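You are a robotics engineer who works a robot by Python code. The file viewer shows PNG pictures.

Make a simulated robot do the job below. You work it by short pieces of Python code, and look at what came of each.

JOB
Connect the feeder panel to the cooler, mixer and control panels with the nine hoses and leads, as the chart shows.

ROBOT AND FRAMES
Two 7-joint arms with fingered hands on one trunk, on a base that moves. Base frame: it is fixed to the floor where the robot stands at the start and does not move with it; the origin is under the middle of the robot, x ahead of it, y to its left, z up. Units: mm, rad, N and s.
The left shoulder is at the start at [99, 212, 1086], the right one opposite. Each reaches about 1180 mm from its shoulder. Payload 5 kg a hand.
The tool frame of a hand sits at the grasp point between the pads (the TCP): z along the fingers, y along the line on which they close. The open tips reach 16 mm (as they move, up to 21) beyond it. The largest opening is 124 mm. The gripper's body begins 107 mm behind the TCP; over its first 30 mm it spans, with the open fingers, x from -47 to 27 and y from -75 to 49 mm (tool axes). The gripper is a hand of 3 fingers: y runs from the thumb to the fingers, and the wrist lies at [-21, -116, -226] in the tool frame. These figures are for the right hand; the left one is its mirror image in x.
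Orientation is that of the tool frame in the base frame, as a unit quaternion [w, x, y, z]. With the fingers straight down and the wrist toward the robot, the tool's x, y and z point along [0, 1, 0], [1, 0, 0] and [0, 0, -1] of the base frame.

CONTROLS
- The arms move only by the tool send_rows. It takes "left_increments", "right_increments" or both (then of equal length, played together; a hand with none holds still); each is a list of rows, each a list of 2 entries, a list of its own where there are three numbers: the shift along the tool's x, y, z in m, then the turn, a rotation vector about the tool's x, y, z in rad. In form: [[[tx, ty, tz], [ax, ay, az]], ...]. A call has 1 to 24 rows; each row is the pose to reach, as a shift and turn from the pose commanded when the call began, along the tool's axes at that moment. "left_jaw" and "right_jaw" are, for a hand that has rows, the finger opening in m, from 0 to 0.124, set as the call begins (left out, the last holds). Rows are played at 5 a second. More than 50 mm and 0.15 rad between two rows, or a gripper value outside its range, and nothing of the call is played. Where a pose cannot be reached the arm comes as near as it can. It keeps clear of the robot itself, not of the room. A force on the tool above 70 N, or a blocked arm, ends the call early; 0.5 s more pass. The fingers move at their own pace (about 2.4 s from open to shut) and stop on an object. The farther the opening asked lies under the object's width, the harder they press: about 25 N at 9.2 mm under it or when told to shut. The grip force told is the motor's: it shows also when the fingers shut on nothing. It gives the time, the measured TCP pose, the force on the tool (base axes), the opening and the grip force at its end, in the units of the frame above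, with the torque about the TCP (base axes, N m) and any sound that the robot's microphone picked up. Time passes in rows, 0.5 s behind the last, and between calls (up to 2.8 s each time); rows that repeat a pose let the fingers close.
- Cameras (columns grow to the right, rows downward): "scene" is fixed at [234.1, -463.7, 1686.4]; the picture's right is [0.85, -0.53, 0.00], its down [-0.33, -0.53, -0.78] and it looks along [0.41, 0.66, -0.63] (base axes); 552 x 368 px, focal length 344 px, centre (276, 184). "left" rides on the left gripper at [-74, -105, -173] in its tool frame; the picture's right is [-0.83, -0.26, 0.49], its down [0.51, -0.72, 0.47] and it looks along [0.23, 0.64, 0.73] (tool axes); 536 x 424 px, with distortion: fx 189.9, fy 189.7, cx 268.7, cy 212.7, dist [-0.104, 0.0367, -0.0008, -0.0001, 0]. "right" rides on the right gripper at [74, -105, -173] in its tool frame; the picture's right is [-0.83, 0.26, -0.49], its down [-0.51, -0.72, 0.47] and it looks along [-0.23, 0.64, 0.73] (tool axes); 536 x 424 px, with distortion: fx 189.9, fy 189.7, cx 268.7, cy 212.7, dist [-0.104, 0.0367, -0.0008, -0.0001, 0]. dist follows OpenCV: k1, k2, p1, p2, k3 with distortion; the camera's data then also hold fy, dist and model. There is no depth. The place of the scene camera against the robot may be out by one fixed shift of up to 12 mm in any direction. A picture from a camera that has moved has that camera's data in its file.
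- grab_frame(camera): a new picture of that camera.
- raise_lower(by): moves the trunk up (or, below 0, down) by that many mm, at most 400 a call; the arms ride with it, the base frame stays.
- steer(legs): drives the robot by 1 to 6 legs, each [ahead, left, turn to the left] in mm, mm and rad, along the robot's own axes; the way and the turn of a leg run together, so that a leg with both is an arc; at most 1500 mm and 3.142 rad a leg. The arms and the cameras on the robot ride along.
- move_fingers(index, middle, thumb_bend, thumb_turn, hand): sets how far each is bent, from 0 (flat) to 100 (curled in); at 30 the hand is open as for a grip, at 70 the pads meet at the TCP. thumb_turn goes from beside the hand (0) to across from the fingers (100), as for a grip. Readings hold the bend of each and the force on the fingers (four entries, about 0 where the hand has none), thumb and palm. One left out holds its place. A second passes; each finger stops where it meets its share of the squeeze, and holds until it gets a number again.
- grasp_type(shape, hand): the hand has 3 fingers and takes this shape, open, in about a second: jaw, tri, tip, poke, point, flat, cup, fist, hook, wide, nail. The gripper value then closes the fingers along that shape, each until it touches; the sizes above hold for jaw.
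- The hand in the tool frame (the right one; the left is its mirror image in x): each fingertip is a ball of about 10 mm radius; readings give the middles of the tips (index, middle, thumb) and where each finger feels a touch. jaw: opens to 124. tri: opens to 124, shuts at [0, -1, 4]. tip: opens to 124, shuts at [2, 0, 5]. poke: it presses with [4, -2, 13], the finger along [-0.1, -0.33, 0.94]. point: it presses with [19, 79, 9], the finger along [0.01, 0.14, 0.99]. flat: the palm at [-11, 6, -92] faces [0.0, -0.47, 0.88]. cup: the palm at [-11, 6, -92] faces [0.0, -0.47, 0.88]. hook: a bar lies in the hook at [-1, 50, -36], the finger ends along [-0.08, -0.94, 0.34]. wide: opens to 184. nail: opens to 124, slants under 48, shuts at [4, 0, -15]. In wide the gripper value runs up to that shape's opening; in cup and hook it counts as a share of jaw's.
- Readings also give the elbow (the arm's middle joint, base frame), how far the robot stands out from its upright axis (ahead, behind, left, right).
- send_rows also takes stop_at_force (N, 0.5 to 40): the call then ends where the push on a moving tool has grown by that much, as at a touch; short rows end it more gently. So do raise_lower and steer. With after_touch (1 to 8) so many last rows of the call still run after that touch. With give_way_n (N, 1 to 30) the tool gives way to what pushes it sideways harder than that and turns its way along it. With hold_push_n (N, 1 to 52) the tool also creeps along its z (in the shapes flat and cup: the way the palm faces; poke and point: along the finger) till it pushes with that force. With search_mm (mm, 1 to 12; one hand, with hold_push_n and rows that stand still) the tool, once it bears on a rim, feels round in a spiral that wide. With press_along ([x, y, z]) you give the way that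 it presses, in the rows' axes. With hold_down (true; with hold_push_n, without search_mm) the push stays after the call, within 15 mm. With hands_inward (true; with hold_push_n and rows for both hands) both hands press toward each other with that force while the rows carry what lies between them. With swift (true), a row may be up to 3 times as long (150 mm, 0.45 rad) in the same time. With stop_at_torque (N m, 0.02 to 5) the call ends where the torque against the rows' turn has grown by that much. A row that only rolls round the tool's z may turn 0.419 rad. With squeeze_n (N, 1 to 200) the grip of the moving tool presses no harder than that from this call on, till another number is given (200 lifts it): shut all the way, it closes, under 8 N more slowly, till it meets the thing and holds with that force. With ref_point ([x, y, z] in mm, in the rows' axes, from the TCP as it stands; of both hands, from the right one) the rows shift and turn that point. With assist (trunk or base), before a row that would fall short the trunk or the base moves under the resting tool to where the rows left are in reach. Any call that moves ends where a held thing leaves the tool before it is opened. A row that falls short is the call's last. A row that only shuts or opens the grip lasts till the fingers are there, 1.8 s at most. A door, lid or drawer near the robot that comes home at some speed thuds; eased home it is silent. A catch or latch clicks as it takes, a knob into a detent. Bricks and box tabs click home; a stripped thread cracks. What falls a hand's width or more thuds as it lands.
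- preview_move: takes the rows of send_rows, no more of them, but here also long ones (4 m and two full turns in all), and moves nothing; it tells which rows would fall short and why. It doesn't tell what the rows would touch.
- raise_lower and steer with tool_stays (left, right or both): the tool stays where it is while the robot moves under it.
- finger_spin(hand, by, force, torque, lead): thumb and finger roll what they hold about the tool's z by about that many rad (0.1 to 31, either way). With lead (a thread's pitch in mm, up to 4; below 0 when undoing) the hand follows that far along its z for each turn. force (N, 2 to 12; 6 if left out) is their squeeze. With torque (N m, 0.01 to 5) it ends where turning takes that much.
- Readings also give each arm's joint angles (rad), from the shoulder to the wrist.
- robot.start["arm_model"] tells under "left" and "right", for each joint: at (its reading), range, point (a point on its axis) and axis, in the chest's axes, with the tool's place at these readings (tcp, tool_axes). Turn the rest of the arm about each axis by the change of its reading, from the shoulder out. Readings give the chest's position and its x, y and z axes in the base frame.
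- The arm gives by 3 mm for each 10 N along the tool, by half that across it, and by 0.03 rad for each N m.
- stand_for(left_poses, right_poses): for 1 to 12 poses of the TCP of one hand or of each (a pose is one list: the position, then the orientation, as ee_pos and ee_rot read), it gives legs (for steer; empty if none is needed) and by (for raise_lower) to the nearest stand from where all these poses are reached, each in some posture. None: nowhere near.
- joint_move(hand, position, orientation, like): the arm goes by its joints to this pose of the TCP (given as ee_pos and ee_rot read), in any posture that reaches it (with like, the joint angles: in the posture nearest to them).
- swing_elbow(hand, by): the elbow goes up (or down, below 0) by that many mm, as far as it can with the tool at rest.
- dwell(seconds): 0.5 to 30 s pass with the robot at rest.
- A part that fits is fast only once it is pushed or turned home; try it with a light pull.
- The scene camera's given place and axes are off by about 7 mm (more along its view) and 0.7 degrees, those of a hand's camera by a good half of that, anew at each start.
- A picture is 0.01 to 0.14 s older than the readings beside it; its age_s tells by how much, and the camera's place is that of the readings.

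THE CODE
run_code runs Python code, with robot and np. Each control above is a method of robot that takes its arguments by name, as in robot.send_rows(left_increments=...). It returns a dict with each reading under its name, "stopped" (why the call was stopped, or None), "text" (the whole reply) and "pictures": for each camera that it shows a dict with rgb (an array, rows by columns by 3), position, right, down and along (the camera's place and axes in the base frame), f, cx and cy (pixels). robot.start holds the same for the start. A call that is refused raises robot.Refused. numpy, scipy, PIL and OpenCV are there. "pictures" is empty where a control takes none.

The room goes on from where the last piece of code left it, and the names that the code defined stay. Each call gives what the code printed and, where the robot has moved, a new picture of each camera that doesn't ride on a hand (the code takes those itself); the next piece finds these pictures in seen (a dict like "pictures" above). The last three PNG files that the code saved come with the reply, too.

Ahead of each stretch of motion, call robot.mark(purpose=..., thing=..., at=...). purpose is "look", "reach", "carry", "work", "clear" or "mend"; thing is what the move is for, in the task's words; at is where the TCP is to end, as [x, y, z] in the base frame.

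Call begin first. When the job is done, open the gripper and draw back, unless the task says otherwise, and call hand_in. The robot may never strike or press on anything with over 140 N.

Request:
begin()

```text
The code runs in /workdir/runs/start0.
t: 0.0
left_ee_pos: [630.8, 492.5, 1204.2]
left_ee_rot: [-0.001, 0.707, 0.707, -0.001]
left_wrist_force: [0.8, 0.1, -0.3]
left_wrist_torque: [0.02, 0.01, 0.0]
left_finger_gap: 123.4
left_grasp_force: 0.1
left_shape: jaw
left_bend: [30.0, 30.0, 30.0, 97.0]
left_finger forces: [0.0, 0.0, 0.0, 0.0, 0.0, 0.0]
left_fingertips: [[-8.5, 70.6, 3.9], [16.2, 71.4, 4.8], [0.0, -72.0, 2.1]]
left_joint angles: [1.904, 1.126, -0.297, 1.833, 1.295, -2.011, 0.403]
left_elbow: [314.5, 637.7, 1054.9]
right_ee_pos: [780.1, -70.7, 1290.3]
right_ee_rot: [-0.001, 0.707, 0.707, 0.0]
right_wrist_force: [0.0, 0.4, -0.1]
right_wrist_torque: [-0.01, 0.03, 0.01]
right_finger_gap: 123.6
right_grasp_force: 0.0
right_shape: jaw
right_bend: [30.0, 30.0, 30.0, 97.0]
right_finger forces: [0.0, 0.0, 0.0, 0.1, 0.0, 0.0]
right_fingertips: [[9.3, 71.3, 4.3], [-15.9, 71.8, 4.8], [0.3, -72.1, 1.4]]
right_joint angles: [2.409, 0.41, -0.876, 1.511, 1.094, -2.011, 0.852]
right_elbow: [534.2, -376.5, 1205.6]
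trunk travel left (down, up): [-275.0, 288.0]
robot x, y, heading: [2.4, -0.9, -0.0]
stands out: [876.0, 297.0, 730.0, 473.0]
chest position: [81.8, -0.8, 1098.8]
chest axes: [[0.8074, 0.0, -0.59], [0.0, 1.0, 0.0], [0.59, 0.0, 0.8074]]
at 0 s; pictures: scene
```

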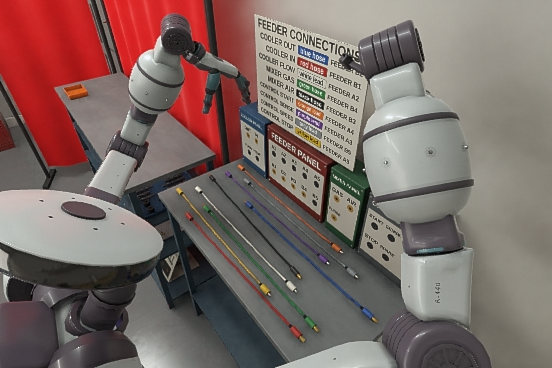

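```python
from PIL import Image
import cv2, json
print(robot.start.keys())
for k,v in robot.start.items():
    if k not in('pictures','text'): print(k, v)
def save(p,name,scale=2):
    im=Image.fromarray(p['rgb']); im=im.resize((im.width*scale,im.height*scale),Image.LANCZOS); im.save(name)
P={}
for c in ['scene','left','right']:
    r=robot.grab_frame(camera=c)
    p=r['pictures'][c]; P[c]=p
    print(c,{k:v for k,v in p.items() if k!='rgb'})
    save(p,f'{c}0.png',3 if c=='scene' else 2)
```

```text
dict_keys(['stopped', 'text', 't', 'left_ee_pos', 'left_ee_rot', 'left_wrist_force', 'left_wrist_torque', 'left_finger_gap', 'left_grasp_force', 'left_shape', 'left_bend', 'left_finger forces', 'left_fingertips', 'left_joint angles', 'left_elbow', 'right_ee_pos', 'right_ee_rot', 'right_wrist_force', 'right_wrist_torque', 'right_finger_gap', 'right_grasp_force', 'right_shape', 'right_bend', 'right_finger forces', 'right_fingertips', 'right_joint angles', 'right_elbow', 'trunk travel left (down, up)', 'robot x, y, heading', 'stands out', 'chest position', 'chest axes', 'pictures', 'arm_model'])
stopped None
t 0.0
left_ee_pos [630.8, 492.5, 1204.2]
left_ee_rot [-0.001, 0.707, 0.707, -0.001]
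left_wrist_force [0.8, 0.1, -0.3]
left_wrist_torque [0.02, 0.01, 0.0]
left_finger_gap 123.4
left_grasp_force 0.1
left_shape jaw
left_bend [30.0, 30.0, 30.0, 97.0]
left_finger forces [0.0, 0.0, 0.0, 0.0, 0.0, 0.0]
left_fingertips [[-8.5, 70.6, 3.9], [16.2, 71.4, 4.8], [0.0, -72.0, 2.1]]
left_joint angles [1.904, 1.126, -0.297, 1.833, 1.295, -2.011, 0.403]
left_elbow [314.5, 637.7, 1054.9]
right_ee_pos [780.1, -70.7, 1290.3]
right_ee_rot [-0.001, 0.707, 0.707, 0.0]
right_wrist_force [0.0, 0.4, -0.1]
right_wrist_torque [-0.01, 0.03, 0.01]
right_finger_gap 123.6
right_grasp_force 0.0
right_shape jaw
right_bend [30.0, 30.0, 30.0, 97.0]
right_finger forces [0.0, 0.0, 0.0, 0.1, 0.0, 0.0]
right_fingertips [[9.3, 71.3, 4.3], [-15.9, 71.8, 4.8], [0.3, -72.1, 1.4]]
right_joint angles [2.409, 0.41, -0.876, 1.511, 1.094, -2.011, 0.852]
right_elbow [534.2, -376.5, 1205.6]
trunk travel left (down, up) [-275.0, 288.0]
robot x, y, heading [2.4, -0.9, -0.0]
stands out [876.0, 297.0, 730.0, 473.0]
chest position [81.8, -0.8, 1098.8]
chest axes [[0.8074, 0.0, -0.59], [0.0, 1.0, 0.0], [0.59, 0.0, 0.8074]]
arm_model {'left': {'at': [1.90363, 1.12644, -0.29688, 1.83207, 1.29538, -2.0101, 0.403], 'range': [[-1.15192, 2.96706], [-0.40143, 2.56563], [-2.56563, 2.56563], [0.03491, 2.51327], [-2.86234, 2.86234], [-2.00713, 2.00713], [-3.00197, 3.00197]], 'point': [[20.0, 127.9, 0.0], [20.0, 211.7, 0.0], [78.3, 341.3, 20.1], [212.1, 639.2, 102.7], [202.2, 619.2, 246.8], [152.4, 512.7, 523.2], [205.1, 512.7, 507.2]], 'axis': [[0.0, -1.0, 0.0], [-0.3268, 0.0, 0.9451], [-0.4062, -0.9029, -0.1404], [0.9116, -0.411, 0.0057], [0.1657, 0.3546, -0.9202], [-0.1142, -0.9199, -0.3751], [-0.957, 0.0005, 0.29]], 'slides': [False, False, False, False, False, False, False], 'tcp': [378.9, 491.2, 409.3], 'tool_axes':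 [[0.0005, 1.0, -0.0002], [0.8076, -0.0003, 0.5897], [0.5897, -0.0005, -0.8076]]}, 'right': {'at': [2.40873, 0.40945, -0.87685, 1.51076, 1.0938, -2.0101, 0.85085], 'range': [[-1.15192, 2.96706], [-0.40143, 2.56563], [-2.56563, 2.56563], [0.03491, 2.51327], [-2.86234, 2.86234], [-2.00713, 2.00713], [-3.00197, 3.00197]], 'point': [[20.0, -128.0, 0.0], [20.0, -211.7, 0.0], [108.1, -268.9, 97.8], [303.9, -376.9, 349.7], [293.5, -296.6, 470.9], [223.5, -92.4, 679.7], [276.1, -92.4, 663.7]], 'axis': [[0.0, -1.0, 0.0], [0.7432, 0.0, -0.669], [0.6137, -0.3981, 0.6818], [-0.7417, -0.5867, 0.3251], [-0.2332, 0.68, 0.6951], [0.2182, -0.66, 0.7189], [0.9569, -0.0001, -0.2906]], 'slides': [False, False, False, False, False, False, False], 'tcp': [449.9, -71.0, 565.7], 'tool_axes': [[0.0004, 1.0, 0.0008], [0.8079, -0.0008, 0.5893], [0.5893, 0.0005, -0.8079]]}}
scene {'position': array([ 234.1, -463.7, 1686.4]), 'right': array([ 0.8501, -0.5266,  0.    ]), 'down': array([-0.3297, -0.5322, -0.7798]), 'along': array([ 0.4106,  0.6629, -0.6261]), 'f': 343.5, 'cx': 276.0, 'cy': 184.0, 'age_s': 0.048}
left {'position': array([ 525.1,  417.1, 1377.9]), 'right': array([-0.2624, -0.8305, -0.4914]), 'down': array([-0.7202,  0.5075, -0.4732]), 'along': array([ 0.6422,  0.2297, -0.7313]), 'f': 189.9, 'cx': 268.7, 'cy': 212.7, 'fy': 189.7, 'dist': array([-1.04e-01,  3.67e-02, -8.00e-04, -1.00e-04,  0.00e+00]), 'model': 'radial', 'age_s': 0.04}
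right {'position': array([ 675.5,    2.9, 1461.9]), 'right': array([ 0.2619, -0.8302,  0.4922]), 'down': array([-0.7229, -0.5066, -0.4699]), 'along': array([ 0.6394, -0.2327, -0.7328]), 'f': 189.9, 'cx': 268.7, 'cy': 212.7, 'fy': 189.7, 'dist': array([-1.04e-01,  3.67e-02, -8.00e-04, -1.00e-04,  0.00e+00]), 'model': 'radial', 'age_s': 0.023}
at 0 s; pictures: scene0.png, left0.png, right0.png
```

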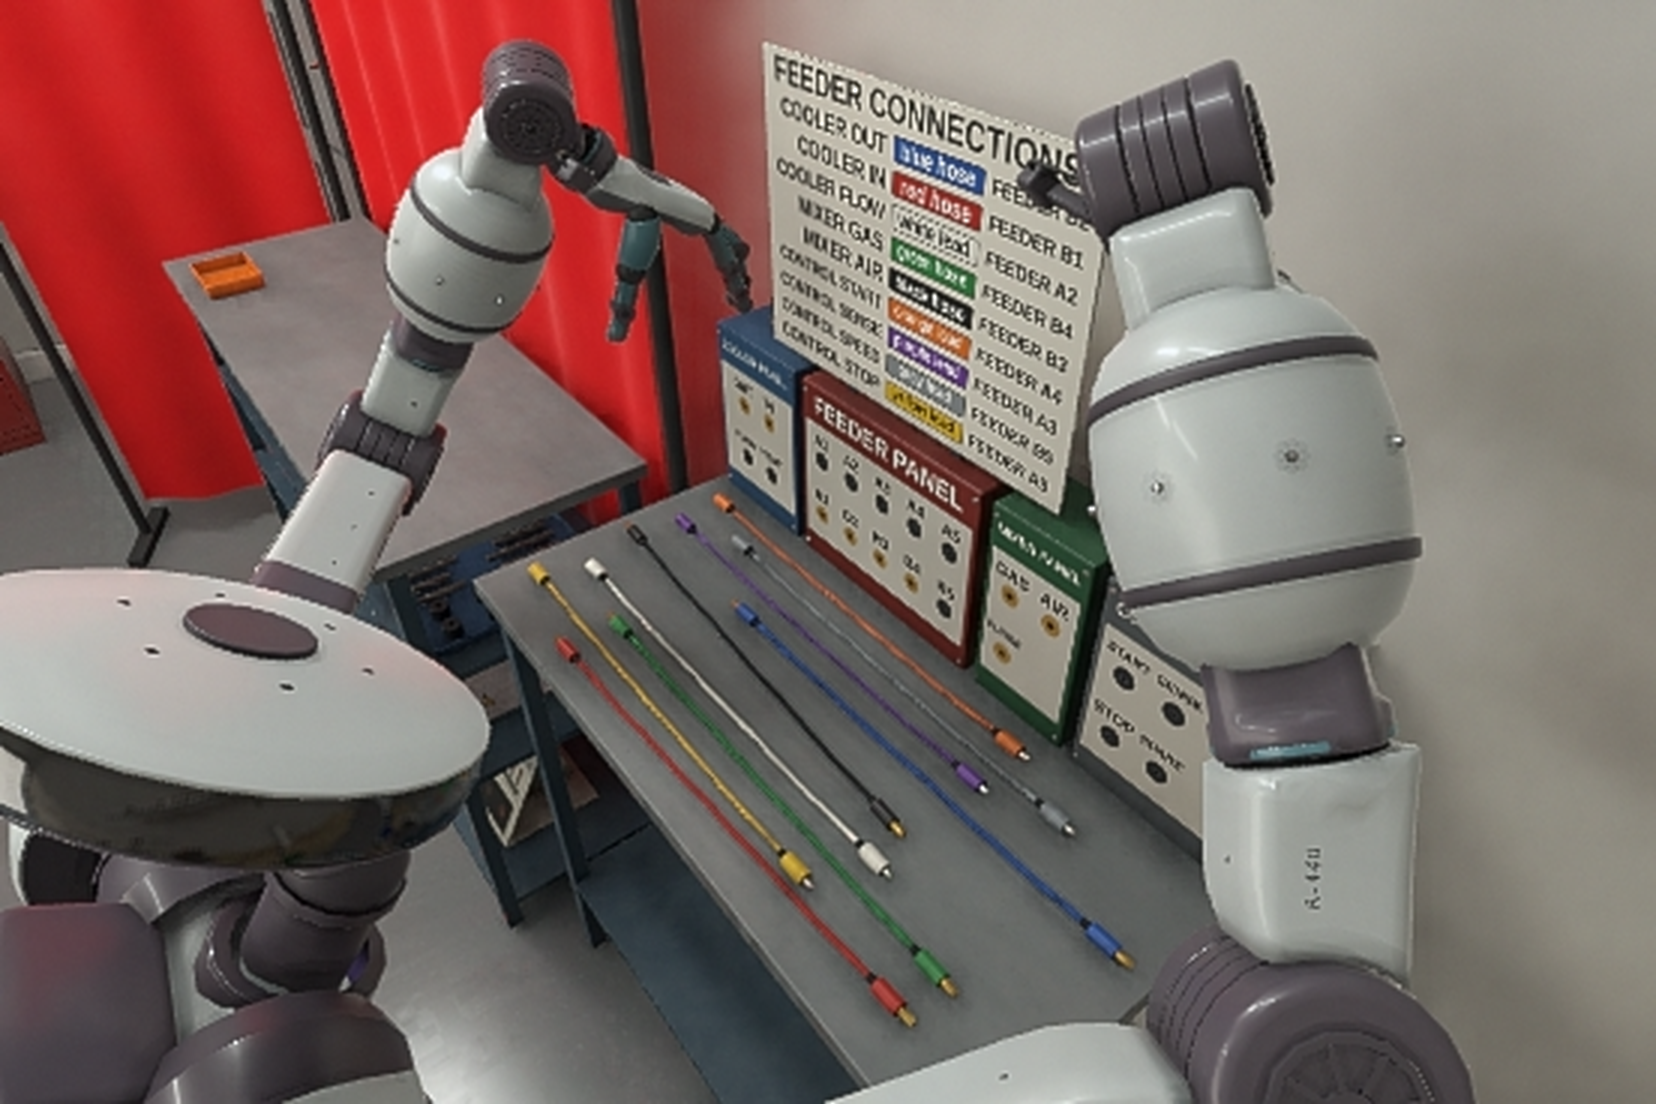

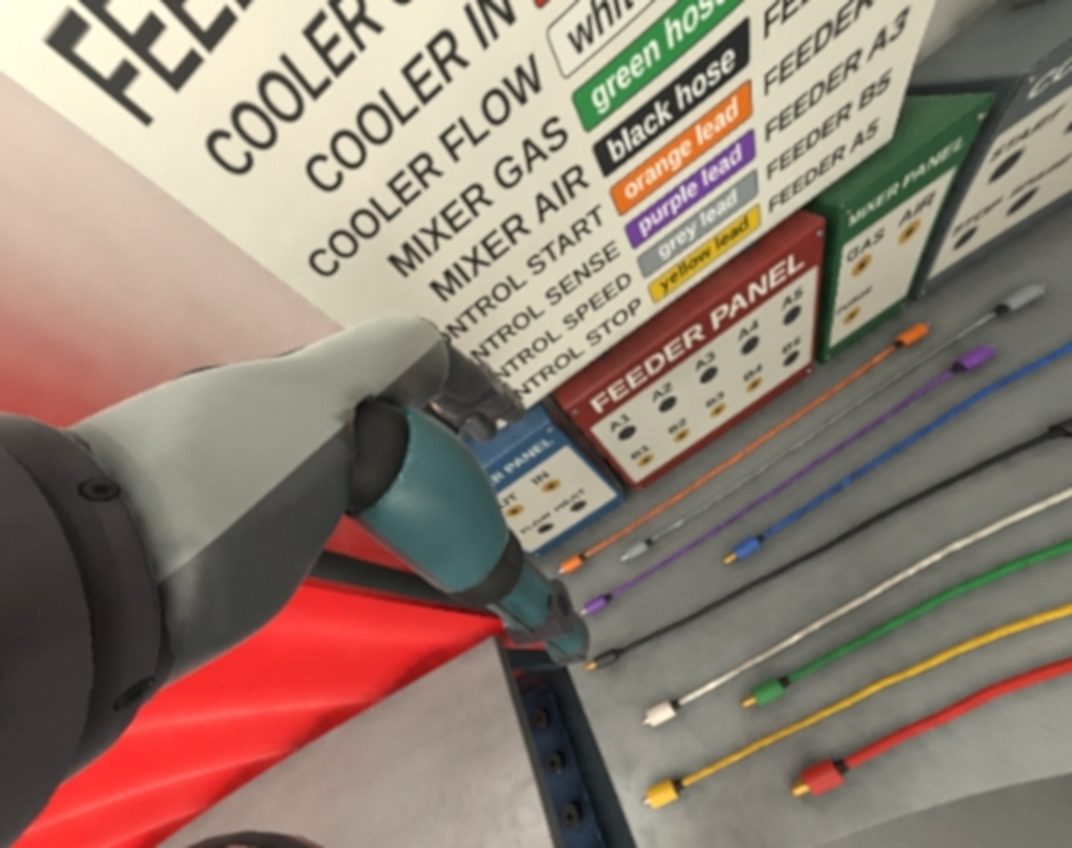

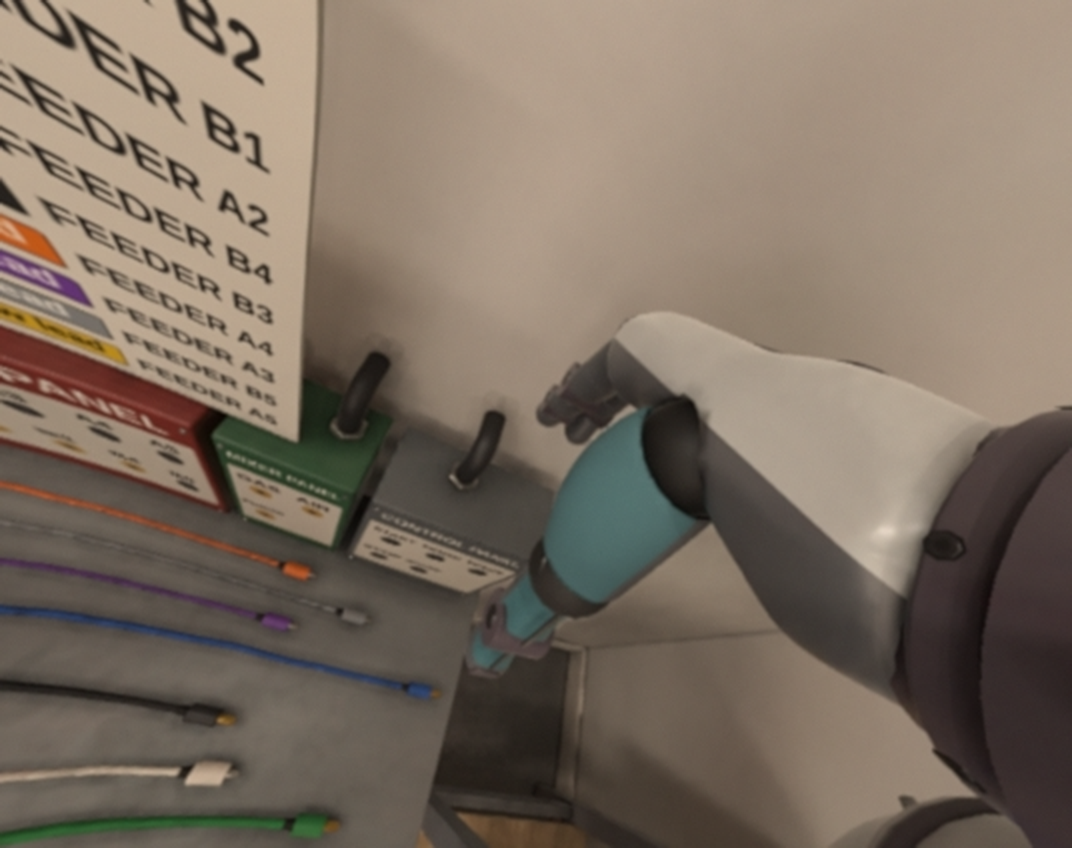

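```python
def avg(cam,n=6):
    ps=[robot.grab_frame(camera=cam)['pictures'][cam] for _ in range(n)]
    p=dict(ps[-1]); p['rgb']=np.clip(np.mean([q['rgb'].astype(float) for q in ps],0)+.5,0,255).astype(np.uint8)
    return p
from PIL import ImageDraw
def crop(p,x0,y0,x1,y1,name,s=6,grid=10,pts=None,gain=1.0):
    a=p['rgb'][y0:y1,x0:x1]
    if gain!=1: a=np.clip(a.astype(float)*gain,0,255).astype(np.uint8)
    im=Image.fromarray(a).resize(((x1-x0)*s,(y1-y0)*s),Image.BICUBIC)
    d=ImageDraw.Draw(im)
    if grid:
        for x in range((x0//grid+1)*grid,x1,grid):
            X=(x-x0+.5)*s; d.line([X,0,X,6],fill=(255,255,0)); d.text((X-8,7),str(x),fill=(255,255,0))
        for y in range((y0//grid+1)*grid,y1,grid):
            Y=(y-y0+.5)*s; d.line([0,Y,6,Y],fill=(255,255,0)); d.text((8,Y-5),str(y),fill=(255,255,0))
    if pts is not None:
        for q in pts:
            X=(q[0]-x0+.5)*s;Y=(q[1]-y0+.5)*s
            d.line([X-5,Y,X+5,Y],fill=(0,255,255));d.line([X,Y-5,X,Y+5],fill=(0,255,255))
    im.save(name)
for c in ['scene','left','right']: P[c]=avg(c)
P0=dict(P)
crop(P['scene'],230,100,410,290,'a.png',s=7)
crop(P['left'],230,40,536,300,'b.png',s=5)
crop(P['right'],0,160,280,424,'c.png',s=5)
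```

```text
at 0 s; pictures: a.png, b.png, c.png
```

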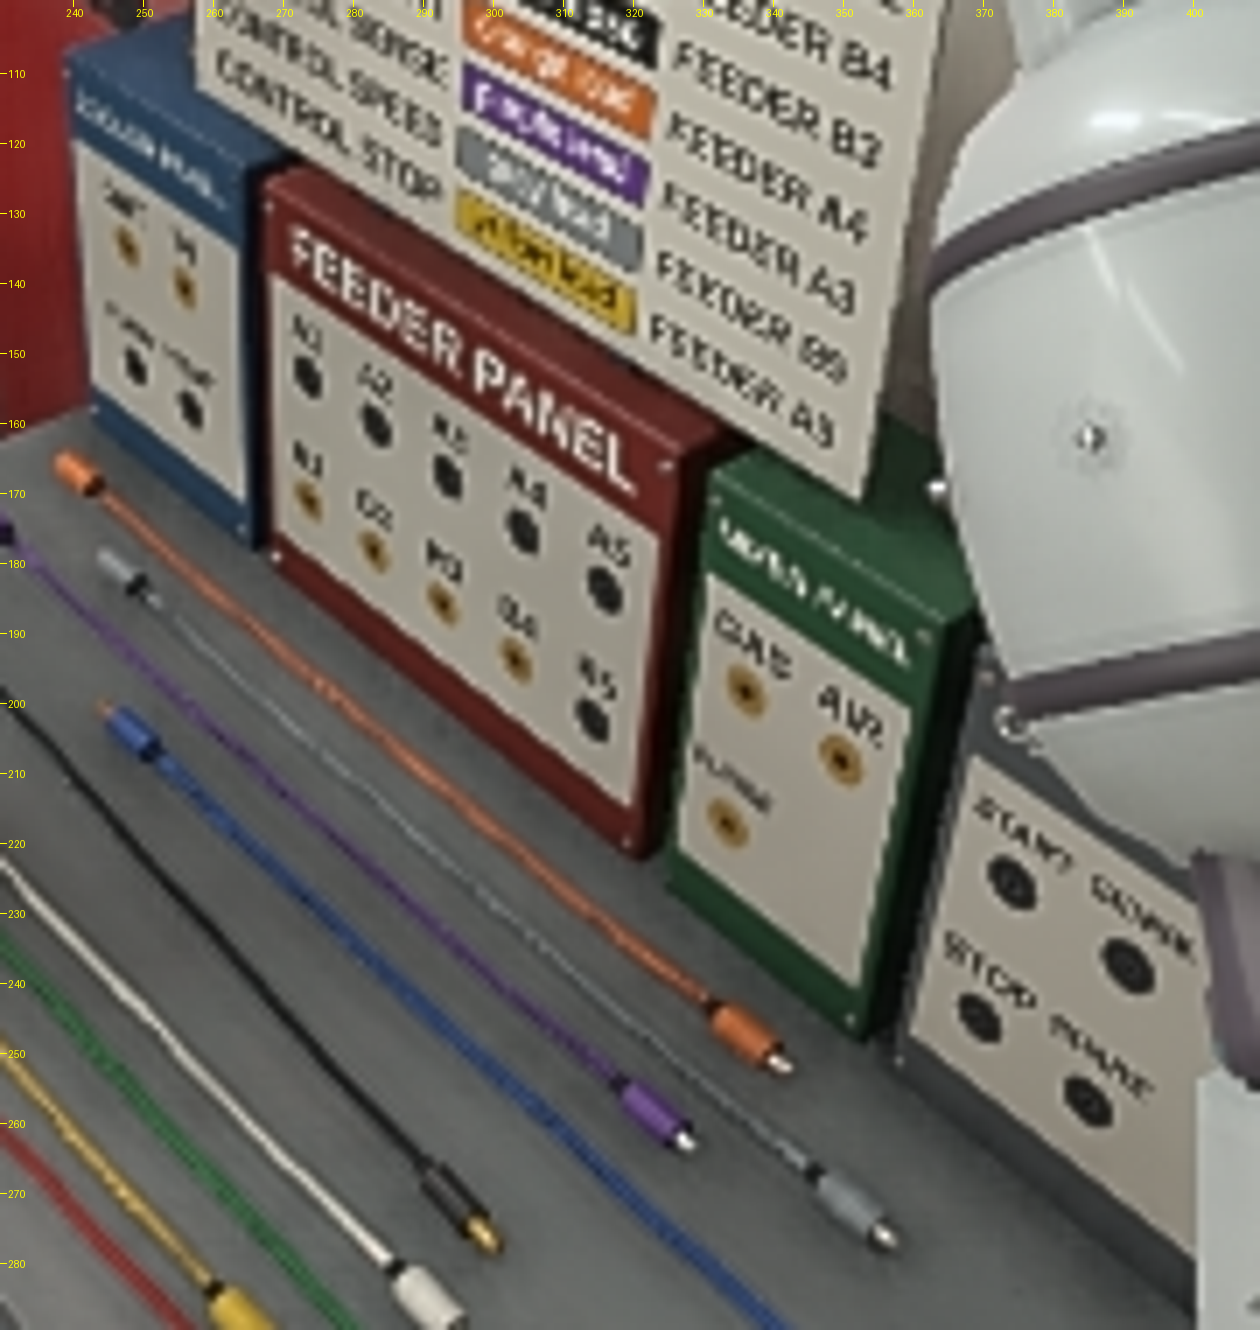

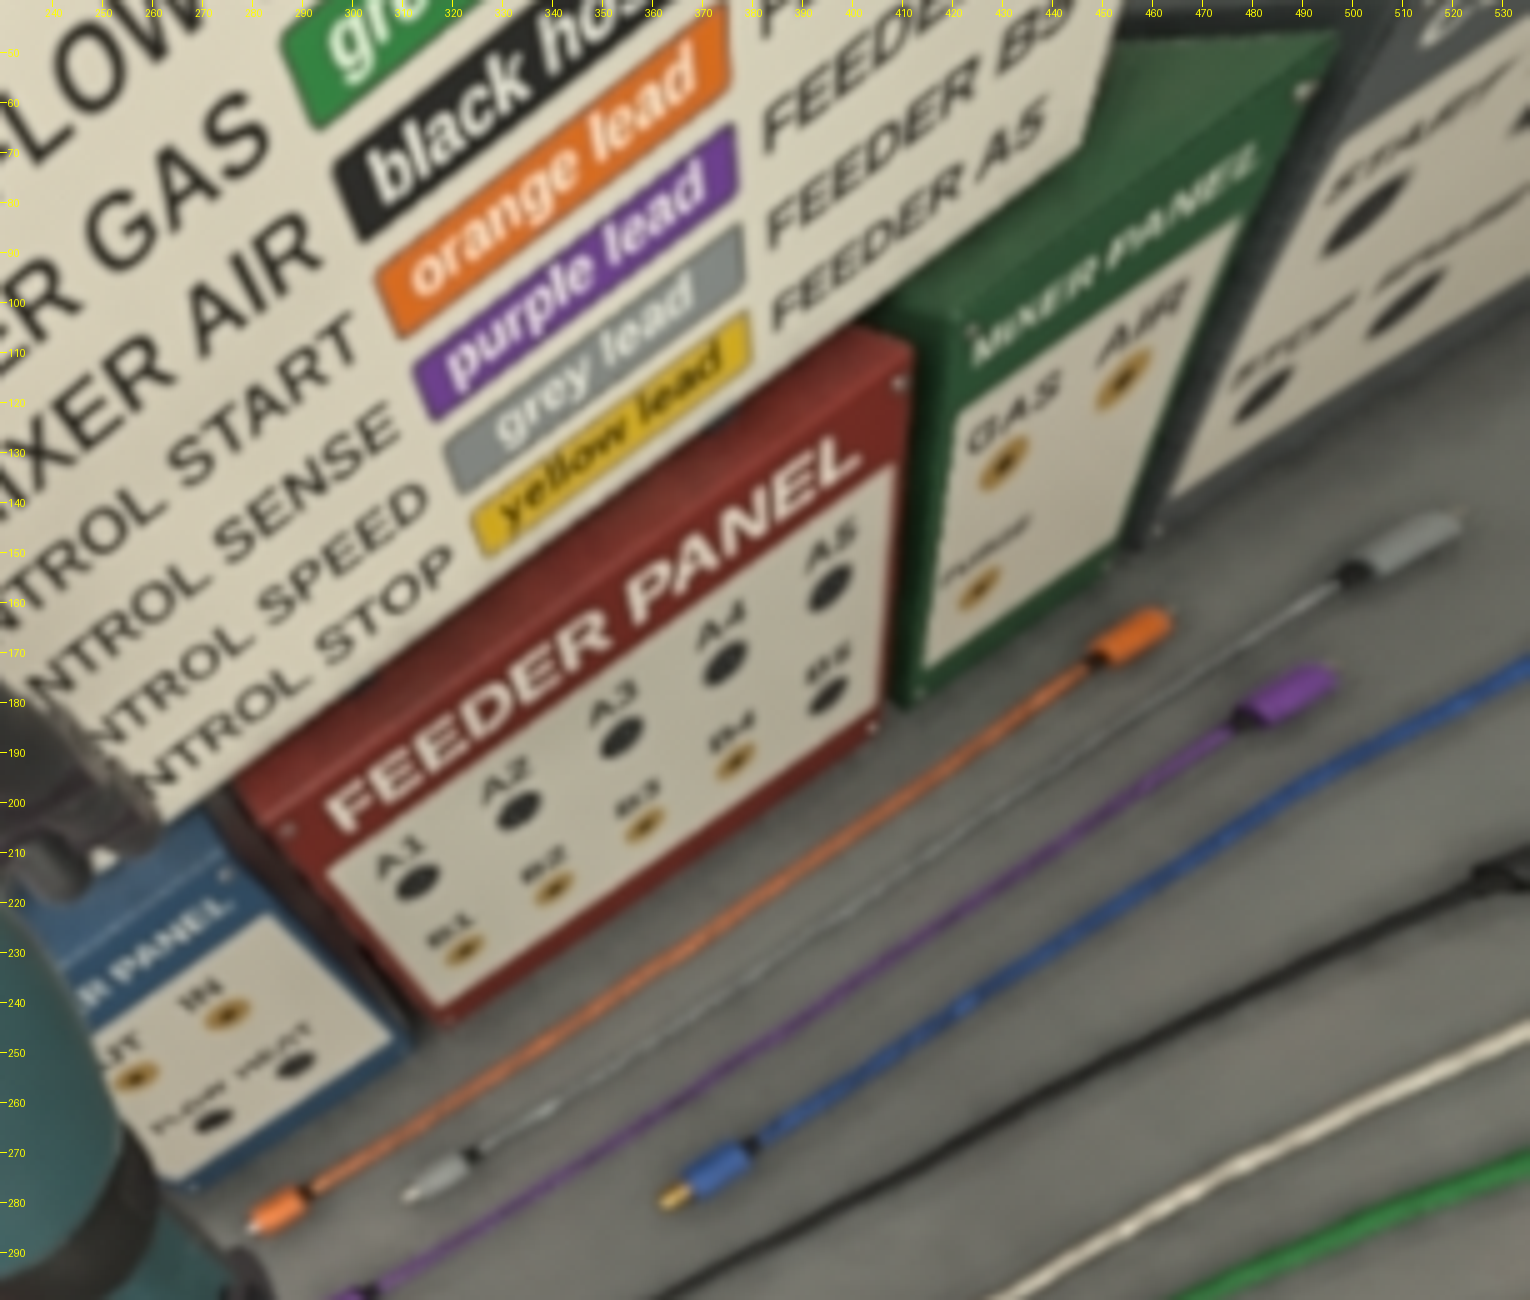

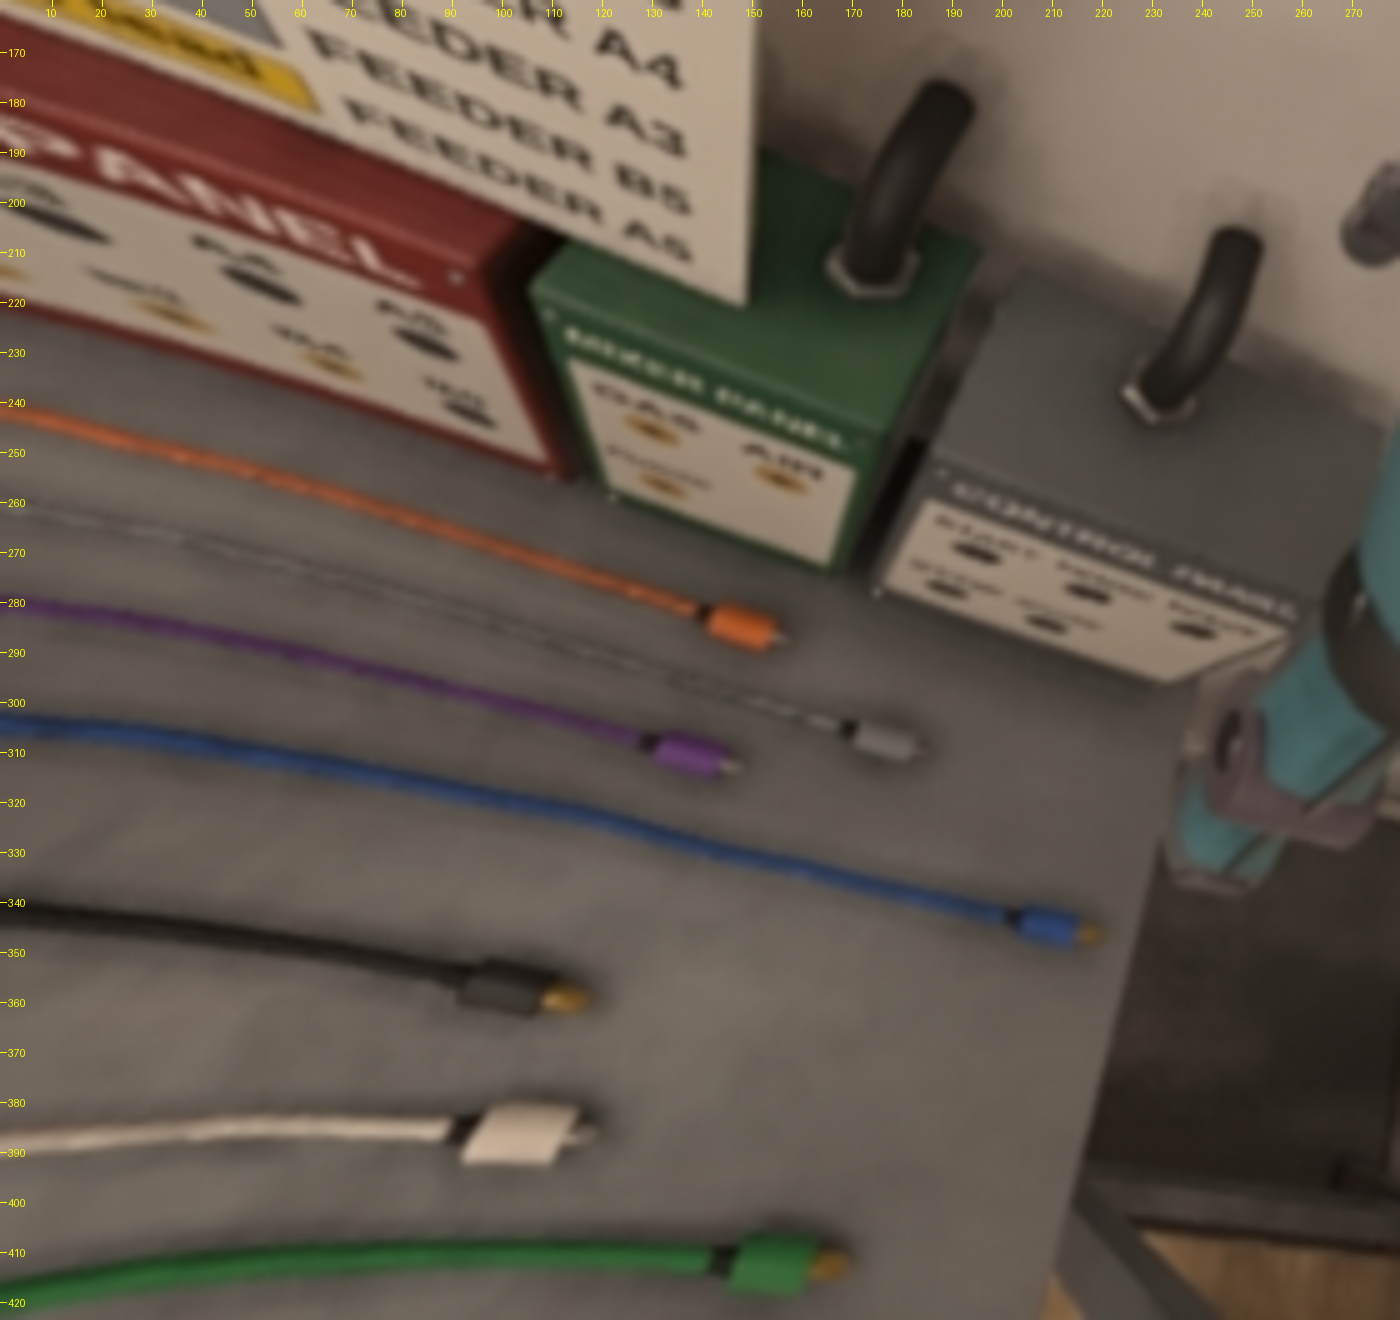

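```python
from scipy.spatial.transform import Rotation as Rot
from scipy.optimize import least_squares
np.set_printoptions(precision=2,suppress=True,linewidth=170)
def camR(p): 
    M=np.array([p['right'],p['down'],p['along']],float).T
    u,s,vt=np.linalg.svd(M); return u@vt
def camK(p): return np.array([[p['f'],0,p['cx']],[0,p.get('fy',p['f']),p['cy']],[0,0,1.]])
def camD(p): return np.array(p.get('dist',[0,0,0,0,0]),float)
def proj(p,X):
    X=np.atleast_2d(np.array(X,float)); c=(X-p['position'])@camR(p)
    x=c[:,0]/c[:,2]; y=c[:,1]/c[:,2]; k1,k2,p1,p2,k3=camD(p); r2=x*x+y*y
    rad=1+k1*r2+k2*r2*r2+k3*r2**3
    xd=x*rad+2*p1*x*y+p2*(r2+2*x*x); yd=y*rad+p1*(r2+2*y*y)+2*p2*x*y
    return np.stack([p['f']*xd+p['cx'],p.get('fy',p['f'])*yd+p['cy']],1)
def ray(p,uv):
    uv=np.array(uv,float).reshape(-1,1,2)
    n=cv2.undistortPointsIter(uv,camK(p),camD(p),None,None,(cv2.TERM_CRITERIA_COUNT|cv2.TERM_CRITERIA_EPS,100,1e-9)).reshape(-1,2)
    d=np.c_[n,np.ones(len(n))]@camR(p).T
    d/=np.linalg.norm(d,axis=1)[:,None]
    return d[0] if len(d)==1 else d
def tri(obs):
    A=np.zeros((3,3));b=np.zeros(3)
    for p,uv in obs:
        d=ray(p,uv);M=np.eye(3)-np.outer(d,d);A+=M;b+=M@p['position']
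    X=np.linalg.solve(A,b)
    return X,[np.round(proj(p,X)[0]-uv,1) for p,uv in obs]
def hit(p,uv,axis,val):
    d=ray(p,uv);t=(val-p['position'][axis])/d[axis];return p['position']+t*d
def c2p(d,x0,y0,s): return {k:np.array([x0+v[0]/s-.5,y0+v[1]/s-.5]) for k,v in d.items()}
OS=c2p(dict(OUT=(127,246),IN=(185,286),FLOW=(136,368),HEAT=(191,410),A1=(308,377),A2=(376,425),A3=(448,477),A4=(523,531),A5=(605,590),B1=(309,500),B2=(374,551),B3=(443,604),B4=(516,661),B5=(593,721),GAS=(746,691),AIR=(841,759),PURGE=(727,823),START=(1012,883),SENSE=(1129,966),STOP=(980,1018),SPARE=(1088,1102)),230,100,7)
OL=c2p(dict(OUT=(135,1077),IN=(227,1014),FLOW=(213,1120),HEAT=(294,1065),A1=(417,883),A2=(519,811),A3=(621,738),A4=(725,663),A5=(830,587),B1=(464,950),B2=(553,888),B3=(644,826),B4=(735,762),B5=(828,696),GAS=(1004,464),AIR=(1123,380),PURGE=(980,589),START=(1366,214),STOP=(1262,396),SPARE=(1406,304)),230,40,5)
OR=c2p(dict(A3=(60,224),A4=(261,286),A5=(426,344),B3=(172,315),B4=(330,366),B5=(470,414),GAS=(651,431),AIR=(781,479),PURGE=(663,486),START=(977,551),SENSE=(1089,592),SPEED=(1194,629),STOP=(947,588),SPARE=(1047,624)),0,160,5)
for k in OS:
    obs=[(P0[c],O[k]) for c,O in (('scene',OS),('left',OL),('right',OR)) if k in O]
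    X,e=tri(obs);print(k,X,e)
crop(P0['scene'],150,150,290,260,'a.png',s=9)
crop(P0['scene'],240,230,400,355,'b.png',s=9)
crop(P0['left'],270,260,450,424,'c.png',s=8)
```

```text
OUT [769.03 612.91 980.19] [array([ 0.3, -0.3]), array([0.2, 0.6])]
IN [773.14 552.24 983.83] [array([ 0.3, -0.3]), array([0.3, 0.6])]
FLOW [769.38 612.08 896.78] [array([ 0.3, -0.2]), array([0.1, 0.4])]
HEAT [774.17 552.97 899.72] [array([ 0.3, -0.2]), array([0.2, 0.6])]
A1 [783.47 437.64 985.12] [array([ 0.4, -0.4]), array([0.4, 0.8])]
A2 [788.15 378.9  987.6 ] [array([ 0.5, -0.4]), array([0.4, 0.8])]
A3 [782.43 321.05 997.18] [array([-2.1, -1.4]), array([2.7, 1.8]), array([10.3, -2.6])]
A4 [787.99 265.39 998.16] [array([-2.1, -1.6]), array([2.6, 2. ]), array([ 7.9, -2.4])]
A5 [794.25 209.19 997.92] [array([-2.1, -1.6]), array([2.6, 2.2]), array([ 6.6, -2.5])]
B1 [783.43 437.24 904.75] [array([ 0.4, -0.3]), array([0.3, 0.7])]
B2 [788.81 379.31 905.95] [array([ 0.5, -0.4]), array([0.4, 0.8])]
B3 [782.42 321.64 917.43] [array([-2.1, -1.5]), array([2.3, 1.8]), array([ 8.5, -2.4])]
B4 [788.36 265.85 916.96] [array([-2.2, -1.6]), array([2.4, 2. ]), array([ 7. , -2.5])]
B5 [794.55 209.2  916.63] [array([-2. , -1.5]), array([2.4, 2.1]), array([ 5.7, -2.5])]
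GAS [803.64 119.55 997.43] [array([-2.3, -1.5]), array([2.6, 2.2]), array([ 5.4, -2.7])]
AIR [809.88  63.59 997.45] [array([-2.1, -1.4]), array([2.6, 2.3]), array([ 4.7, -2.6])]
PURGE [803.69 119.32 917.27] [array([-2.1, -1.4]), array([2.5, 2.1]), array([ 4.8, -2.6])]
START [819.99 -28.05 997.04] [array([-2. , -1.4]), array([2.7, 2.8]), array([ 4.1, -2.4])]
SENSE [824.91 -84.61 990.75] [array([-2.9,  0.4]), array([ 2.9, -1.6])]
STOP [820.32 -28.02 916.  ] [array([-2.2, -1.3]), array([2.7, 2.3]), array([ 4. , -2.6])]
SPARE [825.88 -84.75 916.19] [array([-2.1, -1.2]), array([3.3, 2.3]), array([ 3.6, -2.7])]
at 0 s; pictures: a.png, b.png, c.png
```

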